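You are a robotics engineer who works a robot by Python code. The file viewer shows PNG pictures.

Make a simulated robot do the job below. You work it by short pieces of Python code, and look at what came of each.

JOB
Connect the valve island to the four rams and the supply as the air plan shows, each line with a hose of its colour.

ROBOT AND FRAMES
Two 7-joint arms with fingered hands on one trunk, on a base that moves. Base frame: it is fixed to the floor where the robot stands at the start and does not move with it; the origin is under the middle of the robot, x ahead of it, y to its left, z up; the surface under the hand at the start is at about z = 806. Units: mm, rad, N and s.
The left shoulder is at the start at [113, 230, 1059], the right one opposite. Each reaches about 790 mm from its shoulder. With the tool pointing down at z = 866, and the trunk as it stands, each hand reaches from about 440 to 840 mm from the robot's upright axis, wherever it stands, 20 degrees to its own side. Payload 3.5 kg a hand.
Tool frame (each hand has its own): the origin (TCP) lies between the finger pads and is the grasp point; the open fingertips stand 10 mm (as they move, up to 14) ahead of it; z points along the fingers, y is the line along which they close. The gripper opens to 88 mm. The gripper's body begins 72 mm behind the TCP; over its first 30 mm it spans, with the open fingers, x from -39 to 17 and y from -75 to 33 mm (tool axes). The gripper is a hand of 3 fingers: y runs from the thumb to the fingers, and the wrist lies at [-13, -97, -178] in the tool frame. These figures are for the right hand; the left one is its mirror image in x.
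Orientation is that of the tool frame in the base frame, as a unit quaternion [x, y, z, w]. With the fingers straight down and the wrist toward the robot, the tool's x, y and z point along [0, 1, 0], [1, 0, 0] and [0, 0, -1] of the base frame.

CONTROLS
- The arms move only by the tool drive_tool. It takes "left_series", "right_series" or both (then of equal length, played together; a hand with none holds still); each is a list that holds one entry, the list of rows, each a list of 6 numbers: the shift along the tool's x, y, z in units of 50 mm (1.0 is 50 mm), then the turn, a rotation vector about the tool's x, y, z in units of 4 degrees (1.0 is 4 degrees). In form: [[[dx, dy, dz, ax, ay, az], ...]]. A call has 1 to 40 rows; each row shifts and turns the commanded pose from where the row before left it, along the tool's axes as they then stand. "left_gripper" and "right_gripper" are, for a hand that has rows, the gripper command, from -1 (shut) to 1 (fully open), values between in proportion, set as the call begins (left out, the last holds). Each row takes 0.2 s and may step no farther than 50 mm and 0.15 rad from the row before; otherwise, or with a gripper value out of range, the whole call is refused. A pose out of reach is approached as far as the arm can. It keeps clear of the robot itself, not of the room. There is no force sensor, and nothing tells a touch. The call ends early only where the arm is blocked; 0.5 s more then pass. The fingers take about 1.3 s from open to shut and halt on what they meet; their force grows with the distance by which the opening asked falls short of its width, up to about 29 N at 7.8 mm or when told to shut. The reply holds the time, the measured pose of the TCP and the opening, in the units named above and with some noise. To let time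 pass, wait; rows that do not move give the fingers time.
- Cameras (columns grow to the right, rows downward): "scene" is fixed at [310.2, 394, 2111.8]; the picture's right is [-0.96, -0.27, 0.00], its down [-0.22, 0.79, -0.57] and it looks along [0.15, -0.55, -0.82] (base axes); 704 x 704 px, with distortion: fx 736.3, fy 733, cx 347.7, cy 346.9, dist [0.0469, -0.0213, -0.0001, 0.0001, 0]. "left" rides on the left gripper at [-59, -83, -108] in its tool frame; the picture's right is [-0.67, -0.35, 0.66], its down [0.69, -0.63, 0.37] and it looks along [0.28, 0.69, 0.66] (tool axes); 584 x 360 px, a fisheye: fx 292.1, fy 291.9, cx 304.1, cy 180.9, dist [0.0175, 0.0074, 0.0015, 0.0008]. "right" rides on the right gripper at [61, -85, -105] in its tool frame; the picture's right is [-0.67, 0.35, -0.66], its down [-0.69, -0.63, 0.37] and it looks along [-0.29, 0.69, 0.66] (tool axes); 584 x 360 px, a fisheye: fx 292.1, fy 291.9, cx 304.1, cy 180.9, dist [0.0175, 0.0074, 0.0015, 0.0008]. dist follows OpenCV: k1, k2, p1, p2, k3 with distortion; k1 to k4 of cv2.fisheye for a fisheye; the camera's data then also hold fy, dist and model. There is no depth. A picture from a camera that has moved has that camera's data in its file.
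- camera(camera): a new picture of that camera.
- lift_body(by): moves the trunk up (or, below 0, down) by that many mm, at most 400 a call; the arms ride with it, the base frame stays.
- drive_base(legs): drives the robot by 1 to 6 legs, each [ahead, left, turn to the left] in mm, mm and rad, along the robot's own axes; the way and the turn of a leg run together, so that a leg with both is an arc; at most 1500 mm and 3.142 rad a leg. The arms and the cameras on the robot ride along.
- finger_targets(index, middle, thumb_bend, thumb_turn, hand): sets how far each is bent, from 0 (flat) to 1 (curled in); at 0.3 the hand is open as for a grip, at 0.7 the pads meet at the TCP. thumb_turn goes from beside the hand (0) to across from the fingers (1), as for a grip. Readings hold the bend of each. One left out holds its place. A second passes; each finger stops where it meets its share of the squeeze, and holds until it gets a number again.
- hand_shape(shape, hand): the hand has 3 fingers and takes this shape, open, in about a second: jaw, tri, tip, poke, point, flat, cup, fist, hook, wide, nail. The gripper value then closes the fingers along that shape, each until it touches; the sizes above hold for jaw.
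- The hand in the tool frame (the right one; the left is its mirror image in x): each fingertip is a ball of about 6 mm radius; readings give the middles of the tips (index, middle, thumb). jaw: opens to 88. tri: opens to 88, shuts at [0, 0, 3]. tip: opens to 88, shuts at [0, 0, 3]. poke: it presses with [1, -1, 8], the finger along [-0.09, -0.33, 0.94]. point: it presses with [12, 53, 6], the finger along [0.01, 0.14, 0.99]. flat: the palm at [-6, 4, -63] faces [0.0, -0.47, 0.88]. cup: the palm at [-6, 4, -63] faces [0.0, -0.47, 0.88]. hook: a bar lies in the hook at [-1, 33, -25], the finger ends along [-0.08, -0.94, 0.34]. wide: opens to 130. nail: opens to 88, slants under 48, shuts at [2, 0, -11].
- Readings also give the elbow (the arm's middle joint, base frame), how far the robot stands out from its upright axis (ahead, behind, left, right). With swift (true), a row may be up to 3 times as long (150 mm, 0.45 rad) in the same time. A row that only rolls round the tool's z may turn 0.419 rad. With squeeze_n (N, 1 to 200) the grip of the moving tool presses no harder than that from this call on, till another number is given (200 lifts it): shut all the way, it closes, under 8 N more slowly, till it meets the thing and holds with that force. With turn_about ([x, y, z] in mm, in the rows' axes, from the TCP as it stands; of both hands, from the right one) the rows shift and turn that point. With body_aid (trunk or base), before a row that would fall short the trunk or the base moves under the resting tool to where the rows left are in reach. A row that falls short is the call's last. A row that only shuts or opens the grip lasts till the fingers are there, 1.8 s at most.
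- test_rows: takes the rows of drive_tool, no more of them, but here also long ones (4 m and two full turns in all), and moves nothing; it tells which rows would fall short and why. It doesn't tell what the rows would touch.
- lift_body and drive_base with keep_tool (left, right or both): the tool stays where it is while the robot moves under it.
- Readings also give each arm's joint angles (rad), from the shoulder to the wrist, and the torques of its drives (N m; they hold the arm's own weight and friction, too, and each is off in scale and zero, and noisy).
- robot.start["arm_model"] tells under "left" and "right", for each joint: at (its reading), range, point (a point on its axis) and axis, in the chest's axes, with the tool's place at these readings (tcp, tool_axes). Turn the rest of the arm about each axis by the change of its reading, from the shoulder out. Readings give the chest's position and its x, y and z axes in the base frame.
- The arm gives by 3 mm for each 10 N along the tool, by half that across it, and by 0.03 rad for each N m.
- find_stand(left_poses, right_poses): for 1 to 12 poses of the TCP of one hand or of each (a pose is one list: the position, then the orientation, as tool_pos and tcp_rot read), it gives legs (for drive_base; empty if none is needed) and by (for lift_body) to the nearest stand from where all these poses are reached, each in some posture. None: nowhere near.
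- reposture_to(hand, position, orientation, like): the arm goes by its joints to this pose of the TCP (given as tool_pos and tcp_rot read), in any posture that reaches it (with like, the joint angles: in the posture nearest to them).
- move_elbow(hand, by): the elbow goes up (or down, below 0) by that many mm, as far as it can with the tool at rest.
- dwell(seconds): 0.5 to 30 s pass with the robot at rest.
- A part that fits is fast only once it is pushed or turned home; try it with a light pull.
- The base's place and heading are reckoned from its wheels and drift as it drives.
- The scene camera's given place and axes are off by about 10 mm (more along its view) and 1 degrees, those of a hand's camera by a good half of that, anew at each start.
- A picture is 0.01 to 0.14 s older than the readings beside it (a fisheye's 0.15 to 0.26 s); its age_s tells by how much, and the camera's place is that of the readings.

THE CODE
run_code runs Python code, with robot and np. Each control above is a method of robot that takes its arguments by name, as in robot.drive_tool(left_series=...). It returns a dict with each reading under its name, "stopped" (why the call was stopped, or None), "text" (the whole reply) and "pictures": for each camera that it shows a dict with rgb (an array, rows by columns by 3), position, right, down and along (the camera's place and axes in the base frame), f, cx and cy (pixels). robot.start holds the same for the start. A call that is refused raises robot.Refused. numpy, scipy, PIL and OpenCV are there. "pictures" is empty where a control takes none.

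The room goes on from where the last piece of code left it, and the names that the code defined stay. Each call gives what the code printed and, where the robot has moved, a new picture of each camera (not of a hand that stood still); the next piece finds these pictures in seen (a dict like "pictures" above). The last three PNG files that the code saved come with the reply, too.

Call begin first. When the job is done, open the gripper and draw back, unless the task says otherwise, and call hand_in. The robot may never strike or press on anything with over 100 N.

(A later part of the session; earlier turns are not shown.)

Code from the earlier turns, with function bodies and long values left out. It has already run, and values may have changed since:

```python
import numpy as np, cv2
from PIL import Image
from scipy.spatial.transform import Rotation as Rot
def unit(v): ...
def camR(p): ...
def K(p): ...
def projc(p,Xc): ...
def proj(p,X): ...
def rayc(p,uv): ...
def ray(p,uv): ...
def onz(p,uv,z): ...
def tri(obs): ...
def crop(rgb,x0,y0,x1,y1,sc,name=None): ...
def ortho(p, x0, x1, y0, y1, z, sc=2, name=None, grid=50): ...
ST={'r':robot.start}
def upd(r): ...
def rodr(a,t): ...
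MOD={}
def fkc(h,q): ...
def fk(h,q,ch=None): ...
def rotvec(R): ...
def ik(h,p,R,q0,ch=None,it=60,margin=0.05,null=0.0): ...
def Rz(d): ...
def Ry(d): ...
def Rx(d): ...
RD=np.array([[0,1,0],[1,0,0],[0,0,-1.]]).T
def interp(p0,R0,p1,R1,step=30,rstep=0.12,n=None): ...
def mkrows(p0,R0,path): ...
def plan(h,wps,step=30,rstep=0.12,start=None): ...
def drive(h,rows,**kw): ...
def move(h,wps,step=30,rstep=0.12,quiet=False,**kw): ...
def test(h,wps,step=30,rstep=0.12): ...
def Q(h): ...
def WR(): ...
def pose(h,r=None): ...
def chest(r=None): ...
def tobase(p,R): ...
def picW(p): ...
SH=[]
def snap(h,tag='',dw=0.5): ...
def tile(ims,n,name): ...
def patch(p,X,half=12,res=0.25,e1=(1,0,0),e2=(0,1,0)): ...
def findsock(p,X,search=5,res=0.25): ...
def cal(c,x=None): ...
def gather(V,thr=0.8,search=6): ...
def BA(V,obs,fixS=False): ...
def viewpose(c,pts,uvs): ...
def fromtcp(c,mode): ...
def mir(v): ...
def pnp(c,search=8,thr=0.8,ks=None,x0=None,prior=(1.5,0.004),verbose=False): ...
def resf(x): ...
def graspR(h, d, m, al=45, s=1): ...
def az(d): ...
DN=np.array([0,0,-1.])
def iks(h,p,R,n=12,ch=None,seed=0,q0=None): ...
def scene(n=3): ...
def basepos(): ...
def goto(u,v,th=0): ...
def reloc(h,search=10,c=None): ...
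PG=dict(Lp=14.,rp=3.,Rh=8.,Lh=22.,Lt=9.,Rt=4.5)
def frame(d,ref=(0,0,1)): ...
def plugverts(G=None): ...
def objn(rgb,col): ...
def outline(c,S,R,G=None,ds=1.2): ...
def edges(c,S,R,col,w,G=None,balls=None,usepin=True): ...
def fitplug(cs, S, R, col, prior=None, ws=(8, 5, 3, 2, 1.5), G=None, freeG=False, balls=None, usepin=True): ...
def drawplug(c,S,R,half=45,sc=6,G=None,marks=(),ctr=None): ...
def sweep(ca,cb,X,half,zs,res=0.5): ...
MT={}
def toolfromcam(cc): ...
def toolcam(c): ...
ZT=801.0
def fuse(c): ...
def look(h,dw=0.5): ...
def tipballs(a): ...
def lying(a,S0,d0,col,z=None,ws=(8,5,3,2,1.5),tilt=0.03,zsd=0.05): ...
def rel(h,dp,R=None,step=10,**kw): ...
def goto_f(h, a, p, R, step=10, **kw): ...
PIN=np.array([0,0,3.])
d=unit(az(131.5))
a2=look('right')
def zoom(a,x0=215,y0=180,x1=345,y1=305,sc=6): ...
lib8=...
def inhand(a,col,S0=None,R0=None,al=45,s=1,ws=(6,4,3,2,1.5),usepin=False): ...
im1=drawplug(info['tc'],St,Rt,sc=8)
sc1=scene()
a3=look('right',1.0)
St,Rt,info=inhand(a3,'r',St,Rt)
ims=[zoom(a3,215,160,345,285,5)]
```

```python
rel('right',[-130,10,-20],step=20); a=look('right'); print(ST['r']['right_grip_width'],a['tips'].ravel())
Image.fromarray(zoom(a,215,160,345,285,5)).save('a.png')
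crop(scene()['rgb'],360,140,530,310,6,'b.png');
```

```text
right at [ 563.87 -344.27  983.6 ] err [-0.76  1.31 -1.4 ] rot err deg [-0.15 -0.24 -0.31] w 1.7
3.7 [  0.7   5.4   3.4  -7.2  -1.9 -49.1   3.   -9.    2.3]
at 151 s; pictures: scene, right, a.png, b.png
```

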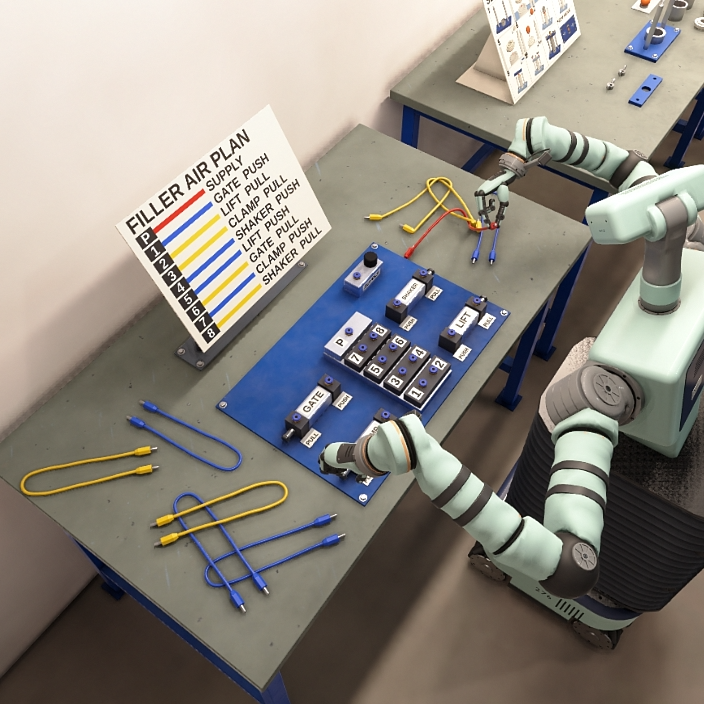

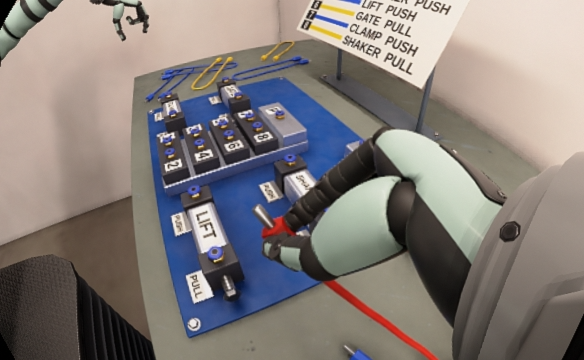

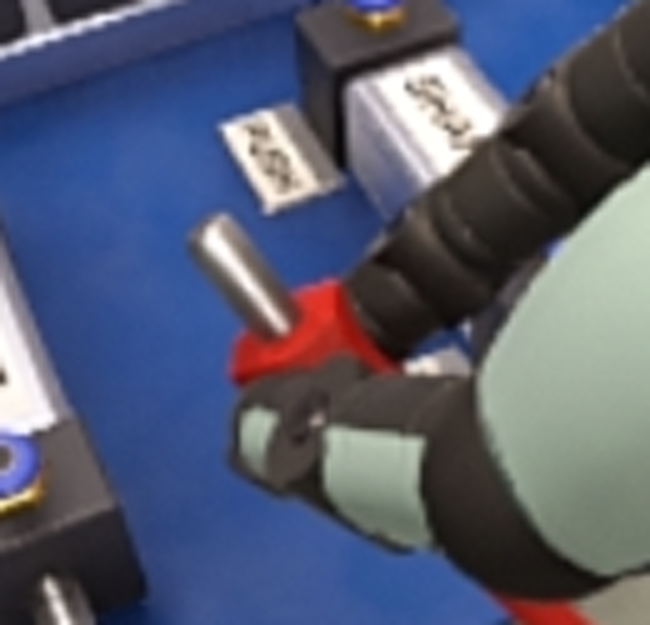

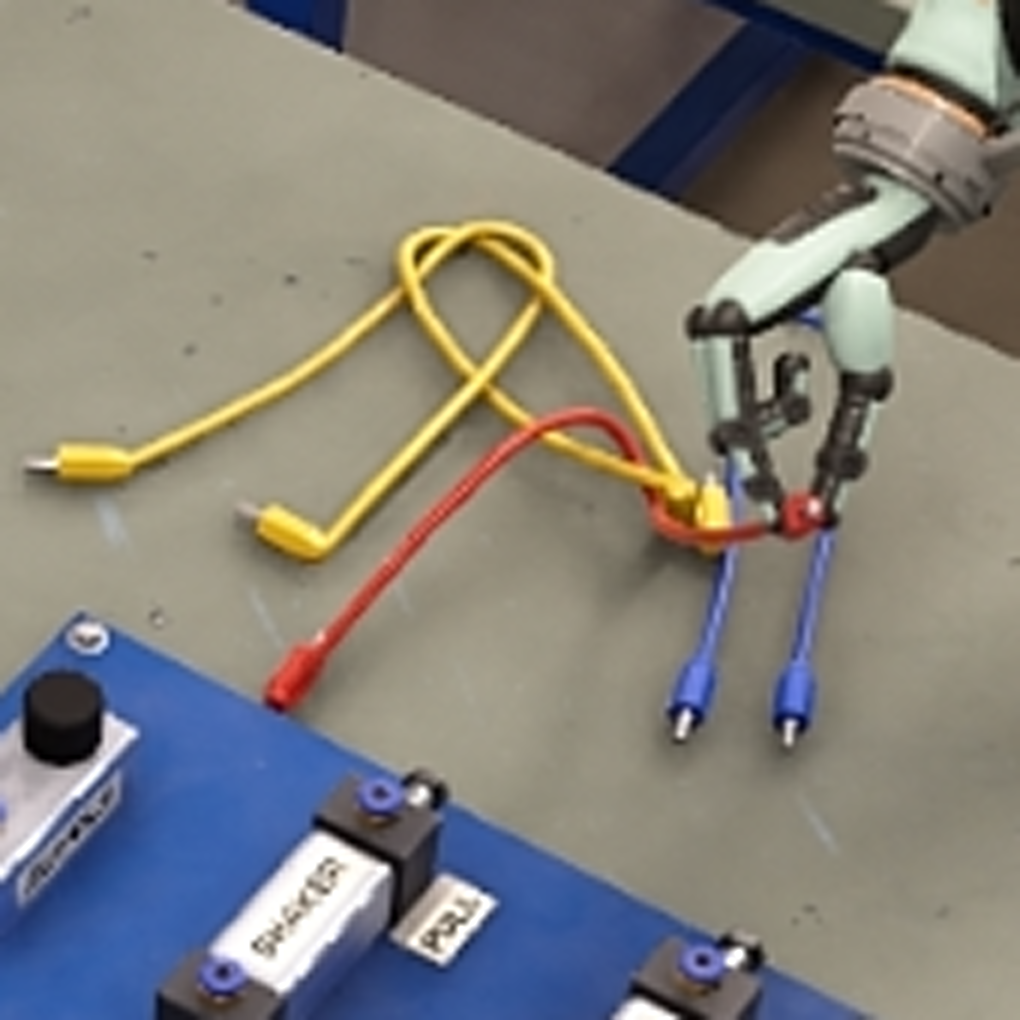

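```python
lib9=r'''
HS=np.array([[0,22,2,9],[0,-22,2,9],[-3,33,-22,15],[-5,25,-58,20],[0,-25,-35,14],[-8,-15,-85,28],[-13,-55,-125,45],[-13,-97,-178,58],[62,-90,-120,28],[30,-70,-125,20]],float)
def spheres(h,q,p=None,R=None,ch=None):
    pf,Rf,pts=fk(h,q,ch)
    if p is None: p,R=pf,Rf
    L=HS[:,:3]*([1,1,1] if h=='right' else [-1,1,1])
    out=[np.c_[L@R.T+p,HS[:,3]]]
    for a,b,r in [(pts[5],pts[4],48),(pts[4],pts[3],52),(pts[3],pts[1],52)]:
        n=4 if r==48 else 3
        out.append(np.c_[np.linspace(a,b,n),np.full(n,r)])
    return np.vstack(out)
BOX=[((418,1160),(-645,640),(700,801)),((458,832),(-298,280),(700,808)),((480,730),(-70,50),(700,862)),((505,547),(95,280),(700,860)),((645,688),(95,280),(700,860)),((505,547),(-285,-115),(700,860)),((645,688),(-285,-115),(700,860)),((762,806),(-232,-135),(700,880)),((895,1100),(-215,255),(880,1300)),((1160,1300),(-2000,2000),(0,3000))]
def envclear(S):
    best=np.full(len(S),1e9)
    for b in BOX:
        b=np.array(b,float); d=np.maximum(np.maximum(b[:,0]-S[:,:3],S[:,:3]-b[:,1]),0)
        best=np.minimum(best,np.linalg.norm(d,axis=1)-S[:,3])
    return best
def sdist(A,B): return (np.linalg.norm(A[:,None,:3]-B[None,:,:3],axis=2)-A[:,None,3]-B[None,:,3]).min()
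OTHER={'left':'right','right':'left'}
def cursph(h): return spheres(h,Q(h),*pose(h))
def qmargin(h,q):
    m=MOD[h]['rng']; return float(np.min(np.minimum(q-m[:,0],m[:,1]-q)))
def simpath(h,wps,q0=None,start=None,other=None,ch=None,step=40,rstep=0.2):
    p,R=start or pose(h); q=Q(h) if q0 is None else q0; O=cursph(OTHER[h]) if other is None else other
    worst=dict(err=0,margin=9,env=1e9,other=1e9)
    for w in wps:
        p1=np.array(w[0],float); R1=R if w[1] is None else w[1]
        for pp,RR in interp(p,R,p1,R1,step,rstep):
            q,e,er=ik(h,pp,RR,q,ch,it=14,null=0.1,margin=0.03); S=spheres(h,q,pp,RR,ch)
            worst['err']=max(worst['err'],e+er*300); worst['margin']=min(worst['margin'],qmargin(h,q))
            worst['env']=min(worst['env'],envclear(S[2:]).min()); worst['other']=min(worst['other'],sdist(S,O))
        p,R=p1,R1
    worst={k:round(float(v),2) for k,v in worst.items()}; worst['q']=q
    return worst
def viewpose(h,target,campos,pix,roll):
    t,Rm=MT[h]; c0=SH[0] if SH[0]['h']==h else SH[1]
    v=Rm@rayc(c0,pix)[0]; w=unit(np.asarray(target,float)-campos)
    A=Rot.align_vectors([w,[0,0,-1]],[v,[0,0,1]],weights=[np.inf,1])[0].as_matrix()
    R=rodr(w,np.radians(roll))@A
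    return campos-R@t,R
def findview(h,target,dirs,dist=170,rolls=(-60,-30,0,30,60),other=None,minclear=35,pixs=None,zmin=None,verbose=False):
    O=cursph(OTHER[h]) if other is None else other; out=[]
    pixs=pixs or ([(170,170),(200,90)] if h=='right' else [(420,170),(390,90)])
    for n,dv in enumerate(dirs):
        for roll in rolls:
            for pix in pixs:
                p,R=viewpose(h,target,np.asarray(target,float)+unit(dv)*dist,pix,roll)
                q,e,er=ik(h,p,R,Q(h),it=30,null=0.2)
                if e>2 or er>0.01: continue
                S=spheres(h,q,p,R); ce=envclear(S).min(); co=sdist(S,O); low=(S[:10,2]-S[:10,3]).min()
                if ce<minclear or co<minclear or (zmin and low<zmin): continue
                out.append((min(qmargin(h,q),0.5)*2+min(co,80)/80+min(ce,80)/80-0.1*np.abs(q-Q(h)).max()-0.05*n,p,R,q,ce,co,n,roll))
    out.sort(key=lambda x:-x[0])
    if verbose:
        for o in out[:4]: print(round(o[0],2),o[1],o[3],o[4:],)
    return out
'''
open('lib9.py','w').write(lib9); exec(lib9)
p,R=pose('right')
V=findview('left',p,[az(110)+[0,0,.3],az(130)+[0,0,.3],az(90)+[0,0,.3],az(130)+[0,0,.7]],dist=160,verbose=True)
print(simpath('left',[V[0][1:3]]), test('left',[V[0][1:3]]))
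```

```text
2.09 [ 566.78 -266.75  951.47] [ 2.09  0.97 -1.49  2.09  1.55 -0.99  1.84] (np.float64(80.92401449595911), np.float64(42.26340258409623), 3, -30)
2.05 [ 561.35 -292.24  917.84] [ 1.88  0.99 -1.62  2.    1.46 -0.18  1.51] (np.float64(48.51512300742456), np.float64(46.979478418596244), 0, -60)
1.92 [ 579.31 -294.37  917.84] [ 1.5   0.78 -1.07  1.63  2.38 -0.91  0.61] (np.float64(50.79201097578475), np.float64(46.80990280454661), 2, -60)
1.68 [ 532.08 -282.47  936.82] [ 2.    0.98 -1.48  2.21  1.4  -0.9   2.42] (np.float64(60.807980149074766), np.float64(49.34683235261885), 3, -60)
{'err': 0.0, 'margin': 0.08, 'env': 102.93, 'other': 42.26, 'q': array([ 1.87,  0.92, -1.23,  2.08,  1.57, -1.22,  1.84])} every row is in reach
left fingertips at the last pose, as now bent (base frame): [[359.0, -737.0, 947.0], [352.0, -698.0, 983.0], [316.0, -700.0, 948.0]]
at 151 s; pictures: scene
```

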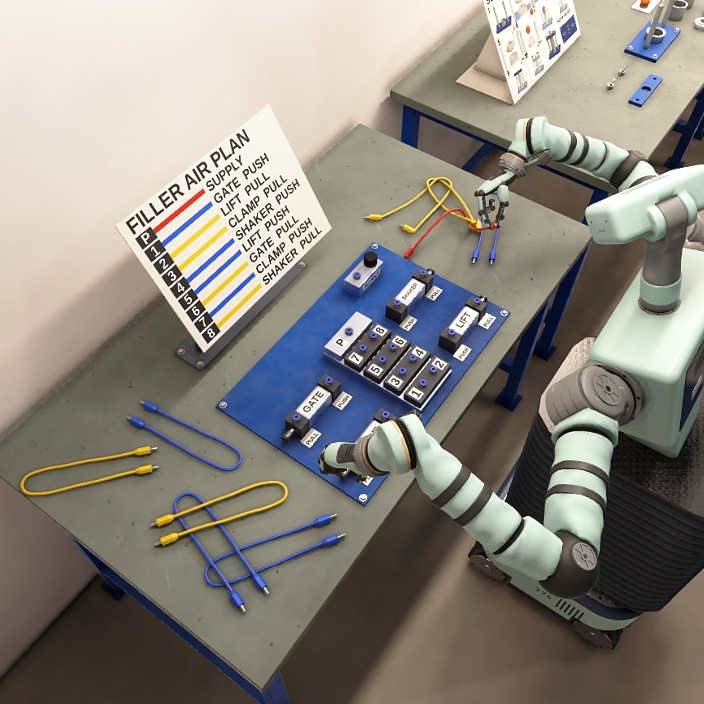

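```python
move('left',[V[0][1:3]],step=40); b=look('left'); a=look('right'); print(ST['r']['right_grip_width'],a['tips'].ravel())
def zoomat(c,X,half=45,sc=7,marks=(),balls=()):
    u=proj(c,X)[0]; M=np.array([[sc,0,(half-u[0])*sc],[0,sc,(half-u[1])*sc]])
    im=cv2.warpAffine(c['rgb'],M,(int(2*half*sc),int(2*half*sc)),flags=cv2.INTER_CUBIC)
    T=lambda q:(int(round(q[0]*sc+M[0,2])),int(round(q[1]*sc+M[1,2])))
    for m in marks: cv2.drawMarker(im,T(proj(c,m)[0]),(255,0,255),0,9,1)
    for B in balls: cv2.circle(im,T(proj(c,B)[0]),int(sc*5.5*c['f']/np.linalg.norm(B-c['position'])),(0,255,0),1)
    return im
tw=a['tips']@a['fR'].T+a['fp']
tile([zoomat(b,a['fp'],balls=tw[[0,2]]),zoomat(a,a['fp'])],2,'a.png')
```

```text
left at [ 565.24 -270.19  950.4 ] err [-1.54 -3.44 -1.07] rot err deg [ 0.11  0.22 -0.04] w 42.5
5.3 [  0.7   5.4   3.4  -7.2  -1.9 -49.1   2.   -8.8   1.6]
at 156 s; pictures: scene, left, a.png
```

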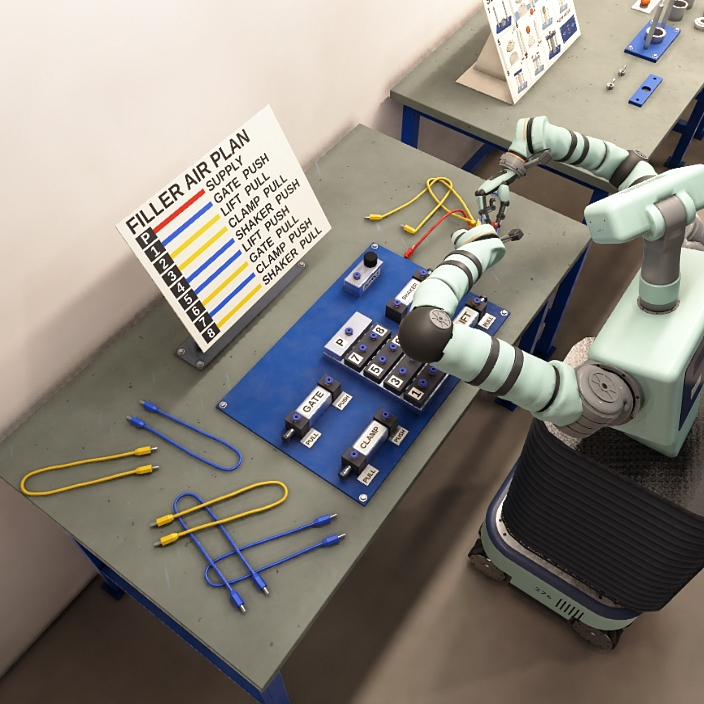

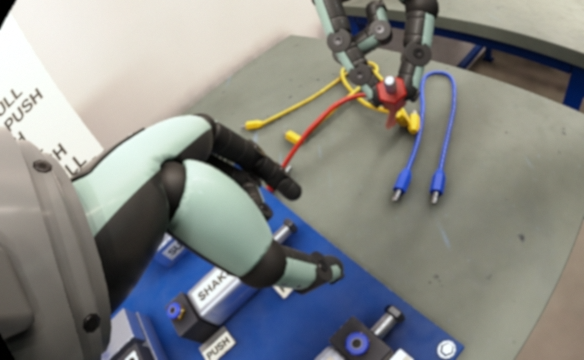

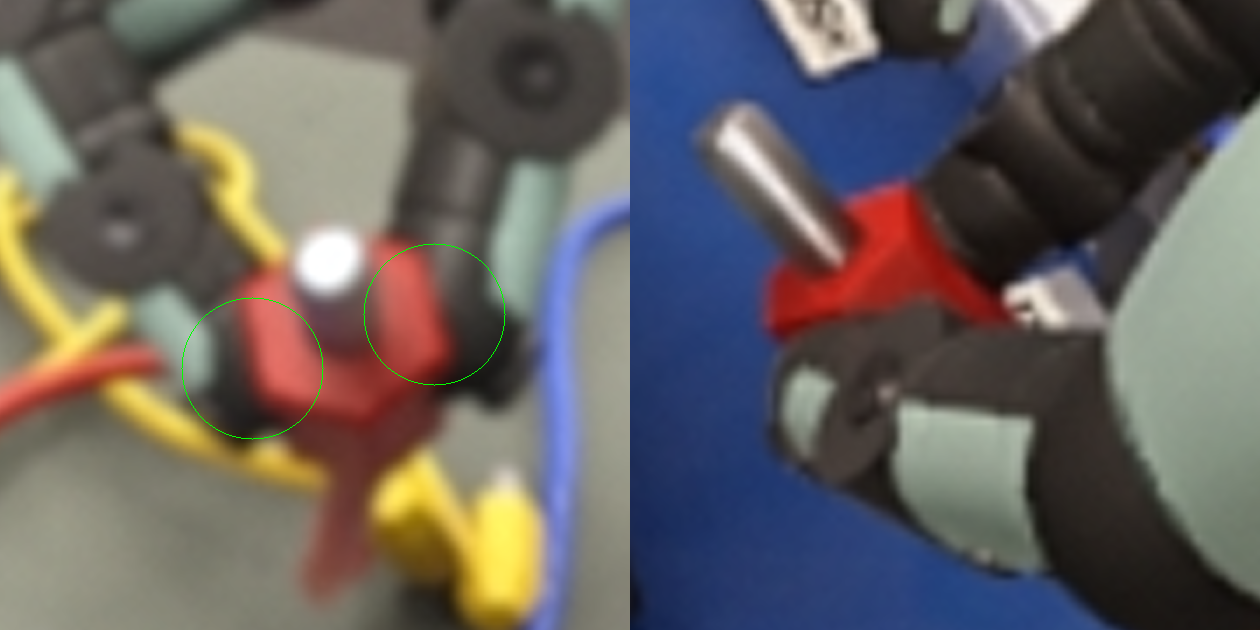

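```python
LP=([480,330,1000],Rz(20)@RD)
move('left',[LP],step=45)
print(simpath('right',[([520,-360,900],None),([470,-400,850],None)]))
move('right',[([520,-360,900],None),([470,-400,850],None)],step=20); a=look('right'); print(ST['r']['right_grip_width'],a['tips'].ravel())
Image.fromarray(zoom(a,215,160,345,285,5)).save('a.png')
crop(scene()['rgb'],360,140,560,320,6,'b.png');
```

```text
left at [ 480.85  330.26 1000.2 ] err [0.85 0.26 0.2 ] rot err deg [ 0.1   0.21 -0.01] w 42.5
{'err': 0.0, 'margin': 0.3, 'env': 47.58, 'other': 365.09, 'q': array([ 0.36,  1.1 , -0.03,  2.21,  2.25, -1.36,  0.61])}
right at [ 470.3  -398.85  850.4 ] err [0.3  1.15 0.4 ] rot err deg [ 0.01 -0.16  0.12] w 5.2
3.9 [  0.7   5.4   3.4  -7.2  -1.9 -49.1   2.3 -10.1   3.5]
at 165 s; pictures: scene, right, left, a.png, b.png
```

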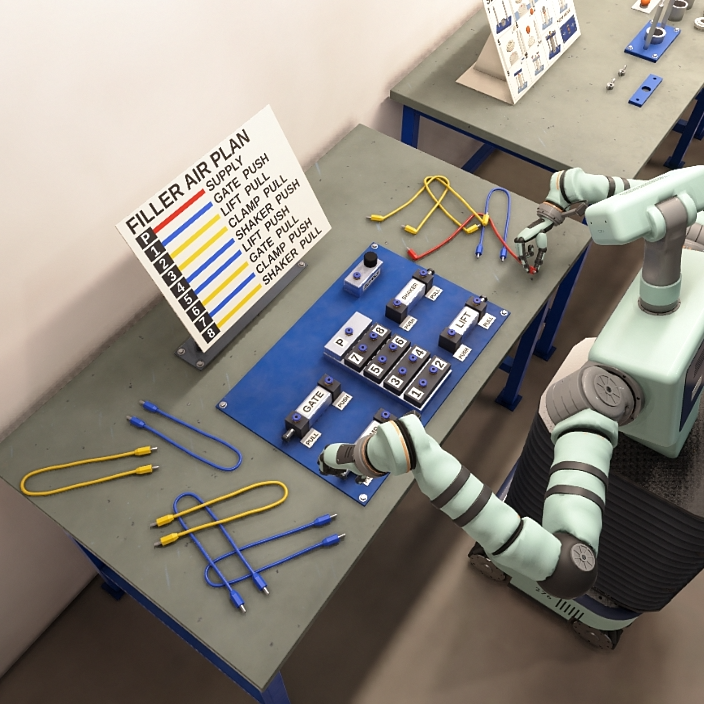

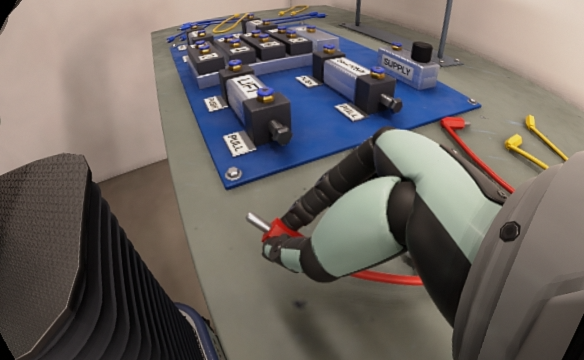

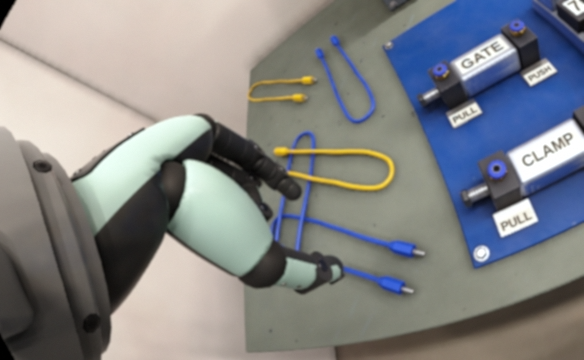

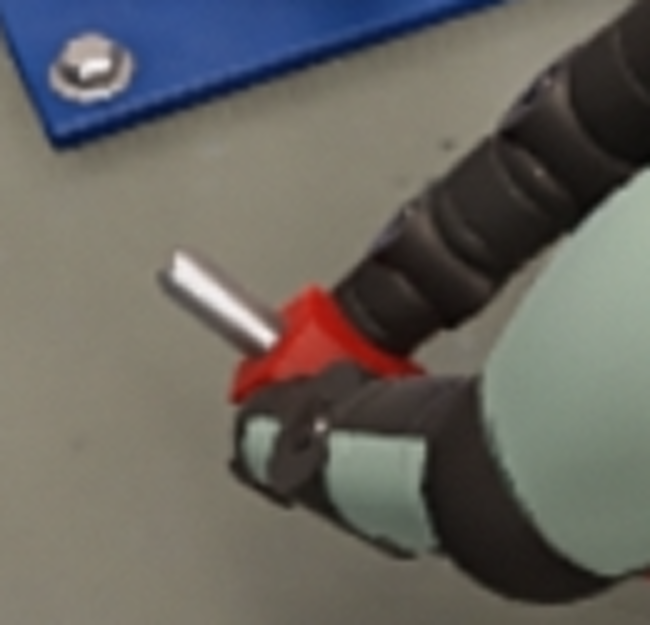

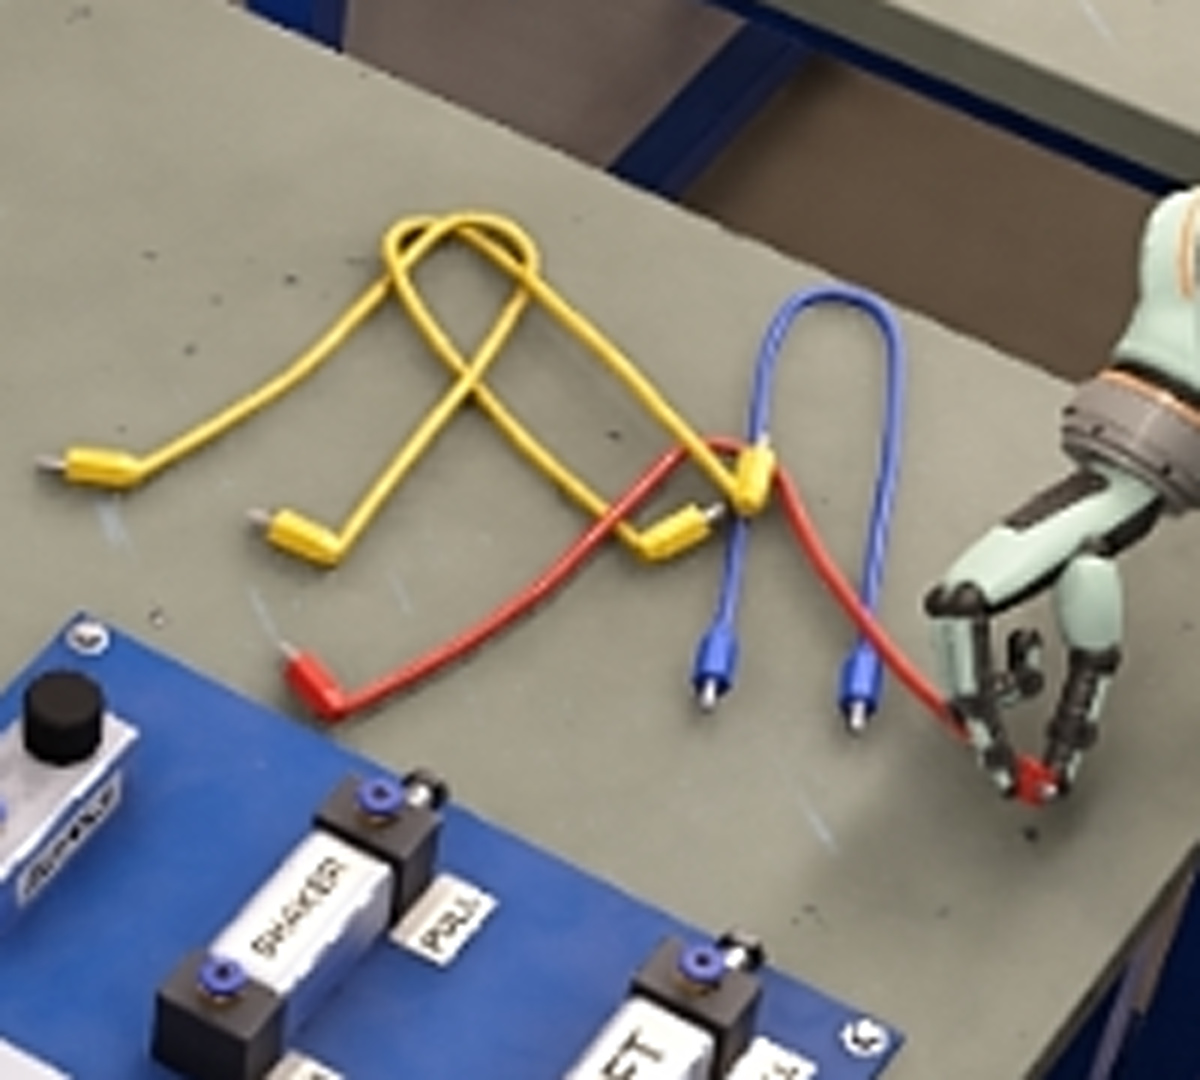

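```python
def W(w): return w/88*2-1
move('right',[([490,-380,835],None),([490,-380,813],None)],step=8); a=look('right'); print(ST['r']['right_grip_width'],a['tips'].ravel()); im1=zoom(a,215,160,345,285,5)
drive('right',[[0]*6],grip=W(30),squeeze_n=200); a=look('right'); im2=zoom(a,215,160,345,285,5)
rel('right',np.array([0,0,45])-55*d,step=15); a=look('right')
tile([im1,im2],2,'a.png')
crop(scene()['rgb'],360,140,560,320,6,'b.png');
```

```text
right at [ 489.65 -379.96  813.1 ] err [-0.35  0.04  0.1 ] rot err deg [ 0.1  -0.03 -0.04] w 5.1
5.1 [  0.7   5.4   3.4  -7.2  -1.9 -49.1   1.   -9.    1.9]
right at [ 527.65 -421.55  858.4 ] err [ 1.65 -0.37  0.  ] rot err deg [-0.04  0.01 -0.09] w 30.2
at 175 s; pictures: scene, right, a.png, b.png
```

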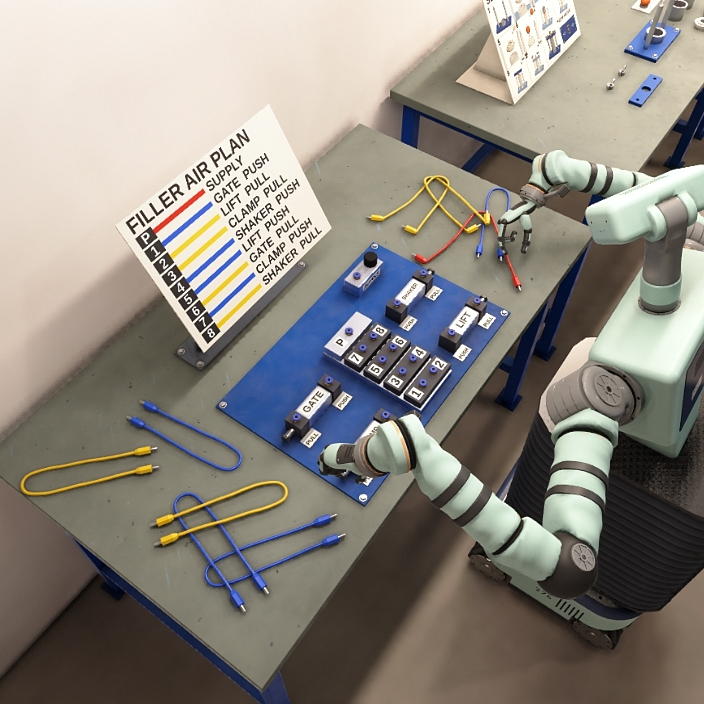

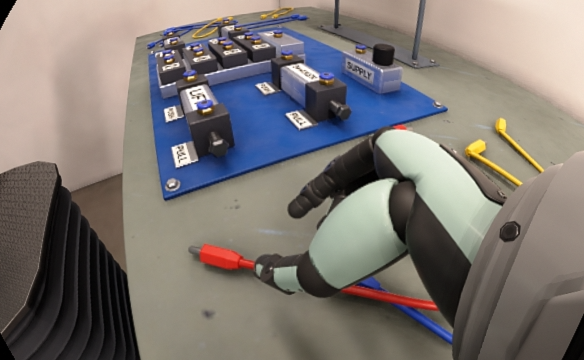

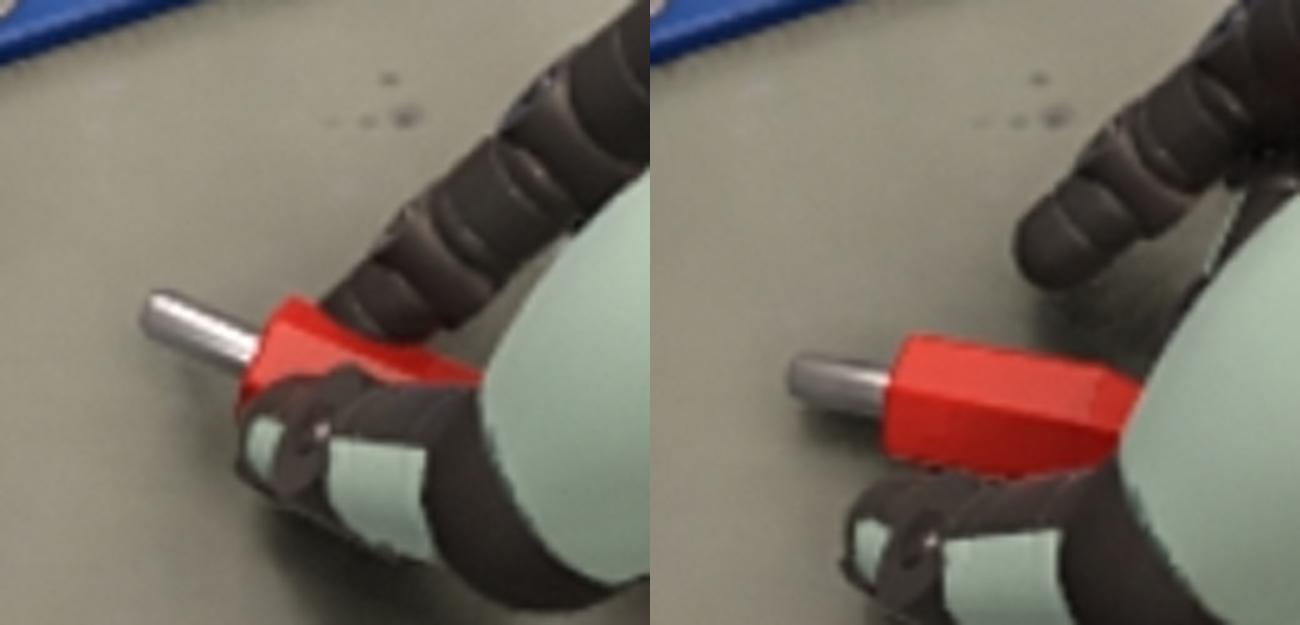

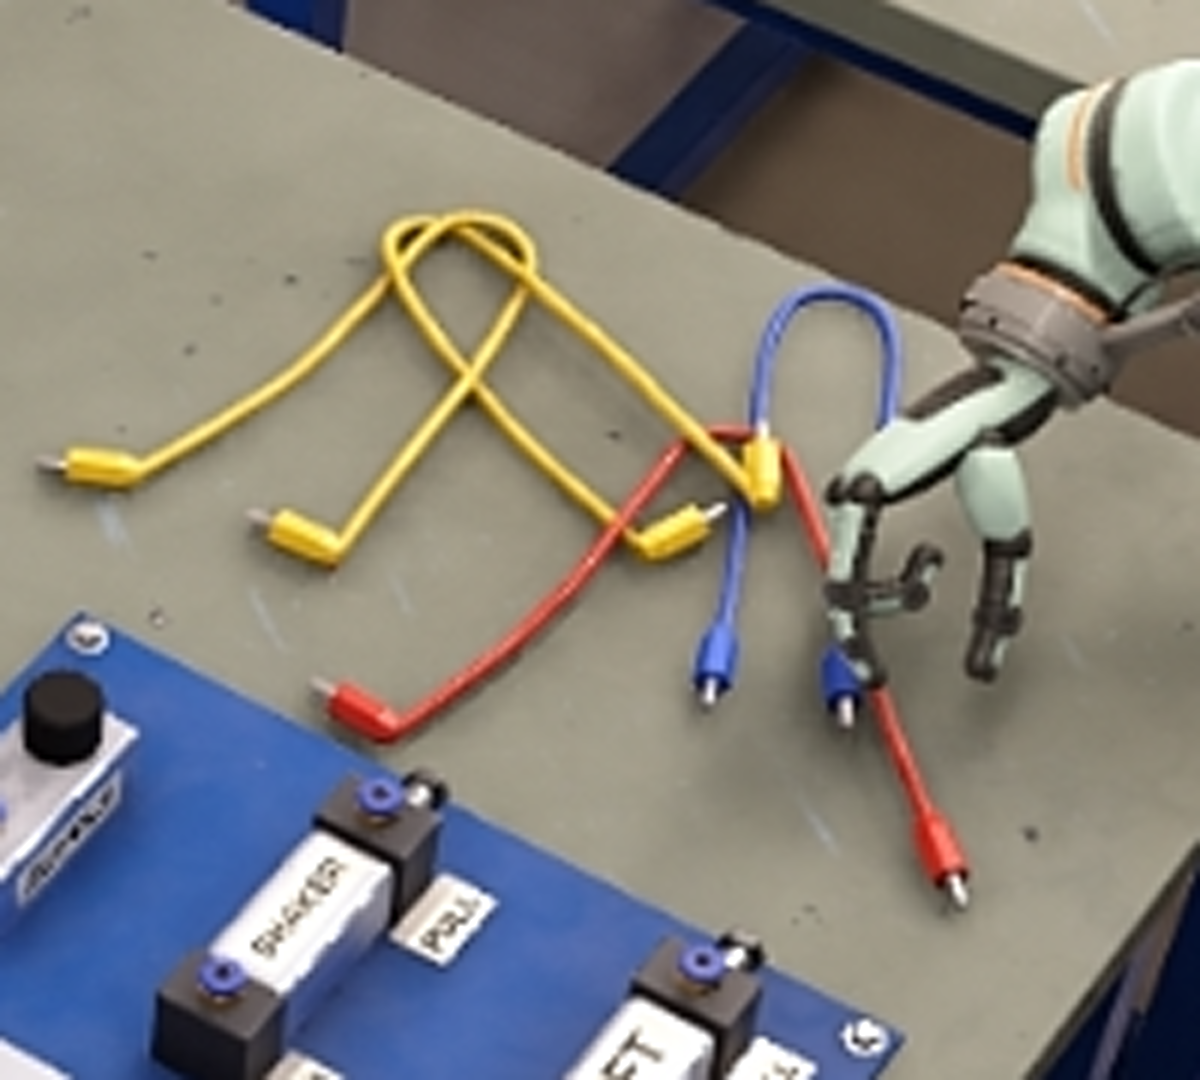

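```python
lib10=r'''
def zoom(a,sc=5):
    return crop(a['rgb'],215,165,345,290,sc) if a['h']=='right' else crop(a['rgb'],240,160,370,285,sc)
def approach(h,S,d,col,al=45,s=1,along=12,z=None,dz=-0.5,roll=0,pin=PIN,refit=True):
    z=ZT+7.1 if z is None else z
    d=unit([d[0],d[1],0]); m=rodr(d,np.radians(roll))@DN
    Rg=graspR(h,d,m,al,s); S=np.array([S[0],S[1],z]); pg=S-along*d-Rg@pin
    move(h,[(pg+[0,0,35],Rg),(pg+[0,0,12],Rg)],step=15,quiet=True)
    a=look(h)
    if refit:
        S1,R1,info=lying(a,S,d,col,z=z,ws=(5,3,2)); print('refit',S1-S,np.degrees(np.cross(d,R1[:,2])[2]),round(info['rms'],2),info['n'])
        if np.linalg.norm(S1-S)<5 and info['n'][0]>30: S=S1
    pg=S-along*d-Rg@pin
    for k in [4,dz]:
        goto_f(h,a,pg+[0,0,k],Rg,step=3,quiet=True); a=look(h)
    print('approach err',a['fp']-pg,'tips',a['tips'][[0,2]].ravel())
    return a,S
'''
open('lib10.py','w').write(lib10); exec(lib10)
S0=onz(a,[(204,252),(240,262)],808.1); S,R,info=lying(a,S0[0],S0[0]-S0[1],'r'); print(S,R[:,2],info['rms'])
im0=drawplug(a,S,R,sc=7)
a,S=approach('right',S,R[:,2],'r',along=15)
ims=[im0,zoom(a)]
for w in [13,10,6,0]:
    drive('right',[[0]*6],grip=W(w)); 
    for i in range(2):
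        a=look('right',1.5); print(w,ST['r']['right_grip_width'],a['tips'][[0,2]].ravel())
    ims.append(zoom(a))
tile(ims,3,'a.png')
```

```text
[ 480.04 -374.4   808.1 ] [-0.75  0.66  0.  ] 0.20585931352415848
refit [-0.26 -0.53 -0.  ] 0.5422802862508084 0.28 [62]
approach err [0.31 0.46 0.28] tips [  0.5  20.5   3.1  -0.3 -21.6   1.4]
13 14.4 [  0.8   8.8   1.8   1.2 -10.8   1.4]
13 13.0 [  0.   10.5   3.1   0.7 -13.    2.3]
10 11.9 [  1.4   8.9   2.3   1.2 -10.9   2.7]
10 11.9 [  1.4   8.9   2.3   1.2 -10.9   2.7]
6 9.5 [  0.8   8.1   3.5   1.3 -10.2   1.9]
6 8.9 [  0.8   8.1   3.5   1.3 -10.2   1.9]
0 6.9 [ 1.2  7.4  2.7  0.6 -9.4  1.3]
0 6.9 [ 1.2  7.4  2.7  0.6 -9.4  1.3]
at 195 s; pictures: scene, right, a.png
```

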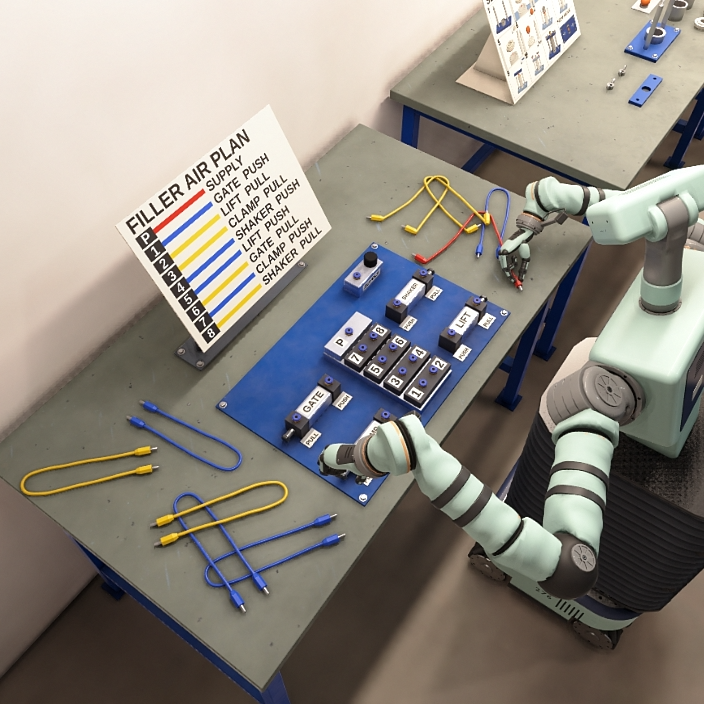

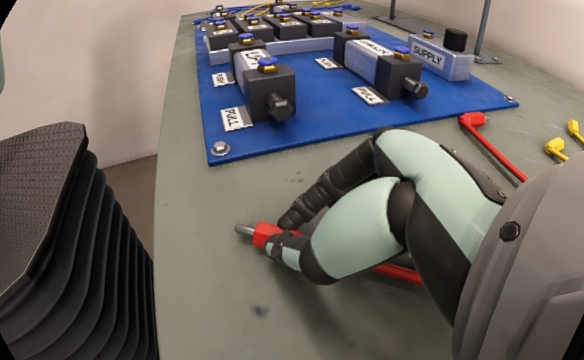

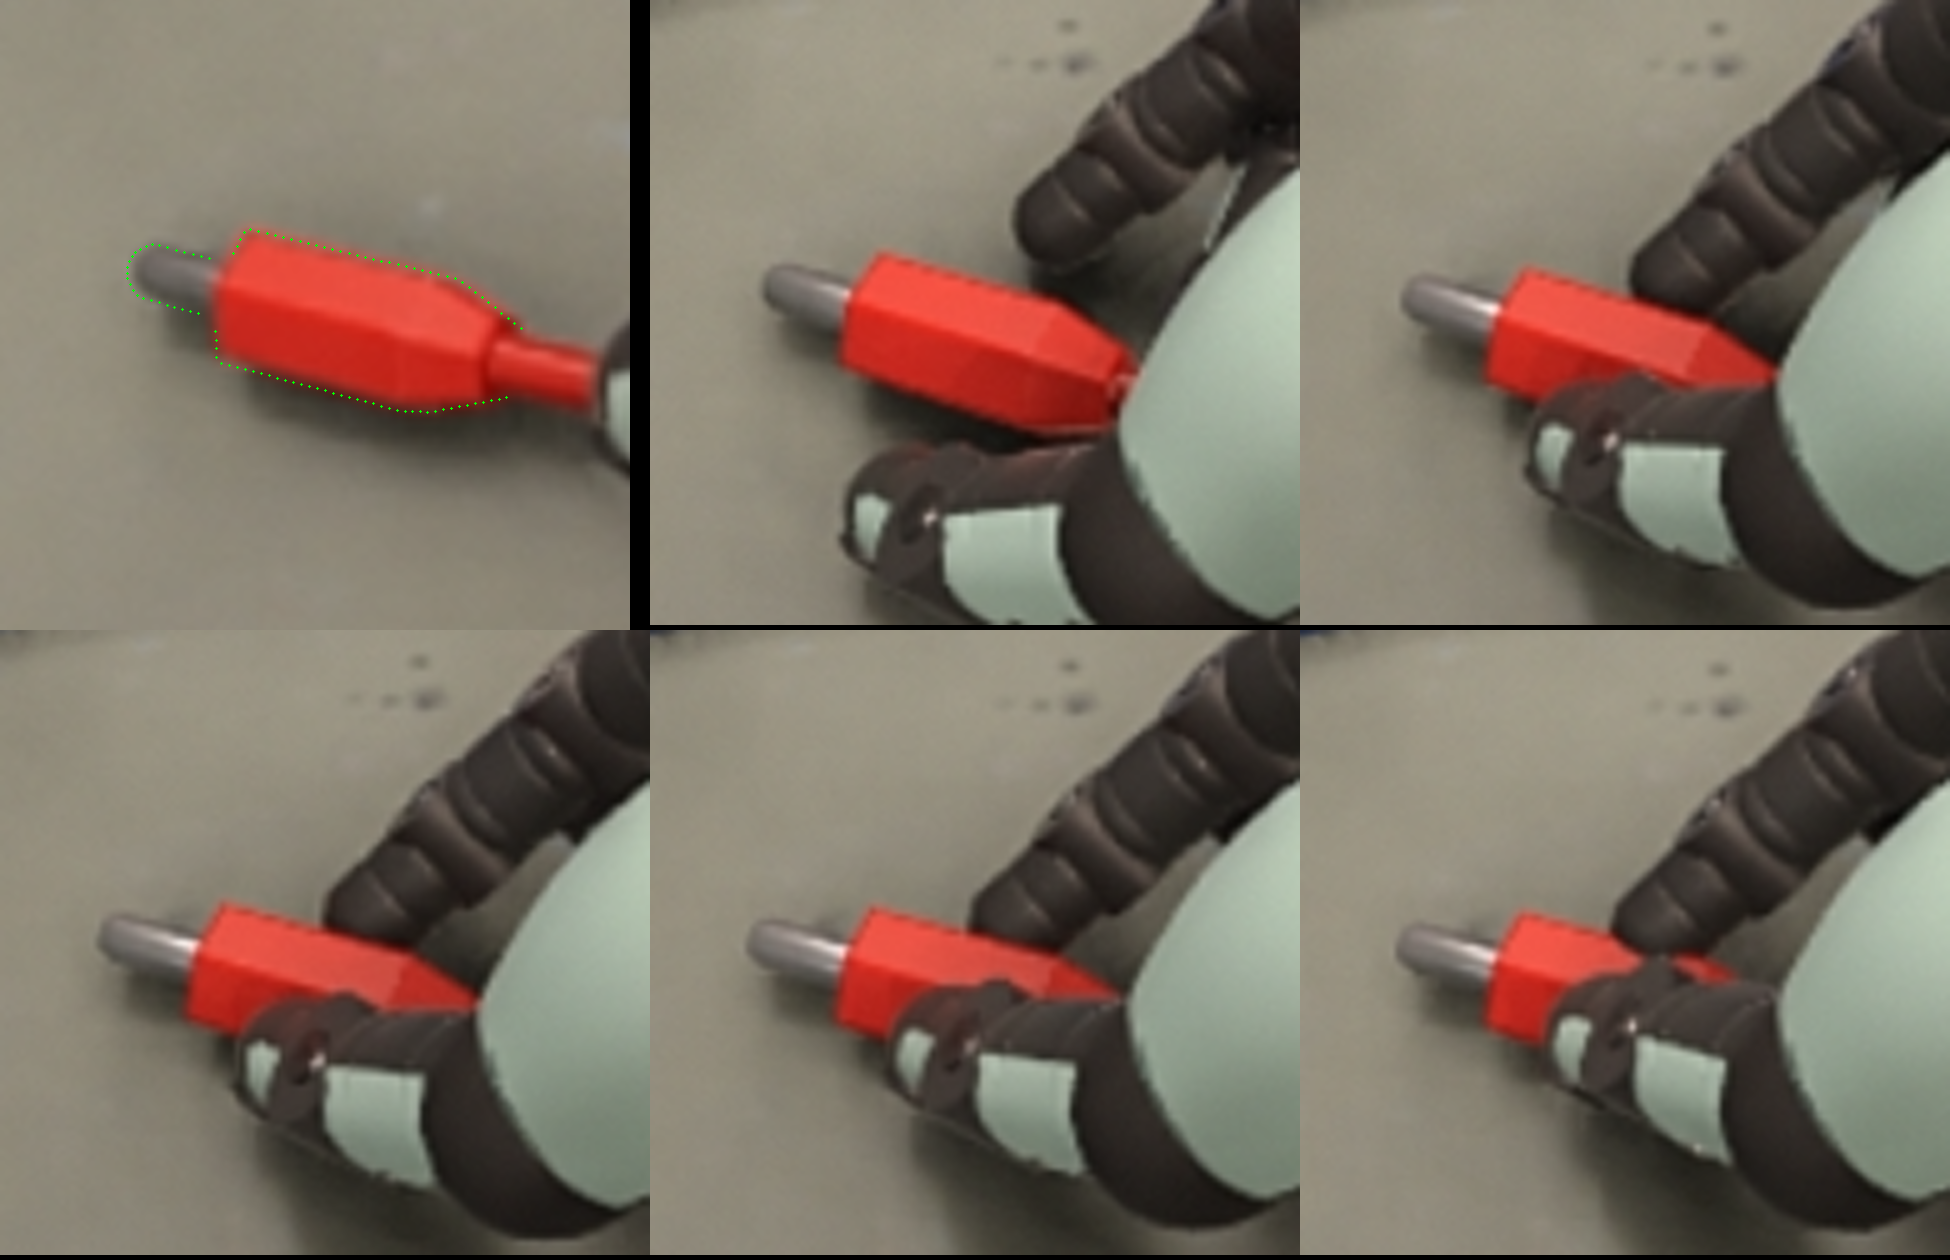

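```python
ims=[]
p,R=pose('right'); Y=R[:,1]
seq=[(p+[0,0,30],R),(p+[20,0,70],rodr(Y,np.radians(-30))@R),(p+[40,10,100],rodr(Y,np.radians(-60))@R),(p+[60,20,120],rodr(Y,np.radians(-90))@R)]
print(seq[-1][1]@np.array([.707,0,.707]))
print(simpath('right',seq))
St=Rt=None
for w in seq:
    move('right',[w],step=10,rstep=0.08); a=look('right',1.0); print(ST['r']['right_grip_width'],a['tips'][[0,2]].ravel()); ims.append(zoom(a))
tile(ims,2,'a.png')
crop(scene()['rgb'],360,140,560,320,6,'b.png');
```

```text
[ 0.01  0.   -1.  ]
{'err': 27.66, 'margin': 0.03, 'env': 8.63, 'other': 307.32, 'q': array([ 1.12,  0.63, -0.51,  2.48,  1.67, -2.83,  1.26])}
right at [ 491.39 -385.82  839.9 ] err [-0.85 -1.17 -3.  ] rot err deg [-0.14  0.2   0.26] w 0.0
0.0 [ 2.8 -6.7 -1.  10.9  9.6 -2.6]
right at [ 513.07 -385.9   882.4 ] err [ 0.83 -1.25 -0.5 ] rot err deg [ 0.19  0.22 -0.13] w 0.0
0.0 [ 2.8 -6.7 -1.  12.3  9.3 -4.1]
right at [ 534.2  -373.28  913.8 ] err [1.96 1.37 0.9 ] rot err deg [-0.49  0.15 -0.05] w 0.0
0.0 [ 2.8 -6.7 -1.  12.3  9.3 -4.1]
right at [ 550.67 -367.07  930.1 ] err [-1.57 -2.42 -2.8 ] rot err deg [ 7.15 10.38 -0.37] w 0.0
0.0 [ 2.8 -6.7 -1.  12.3  9.3 -4.1]
at 206 s; pictures: scene, right, a.png, b.png
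```

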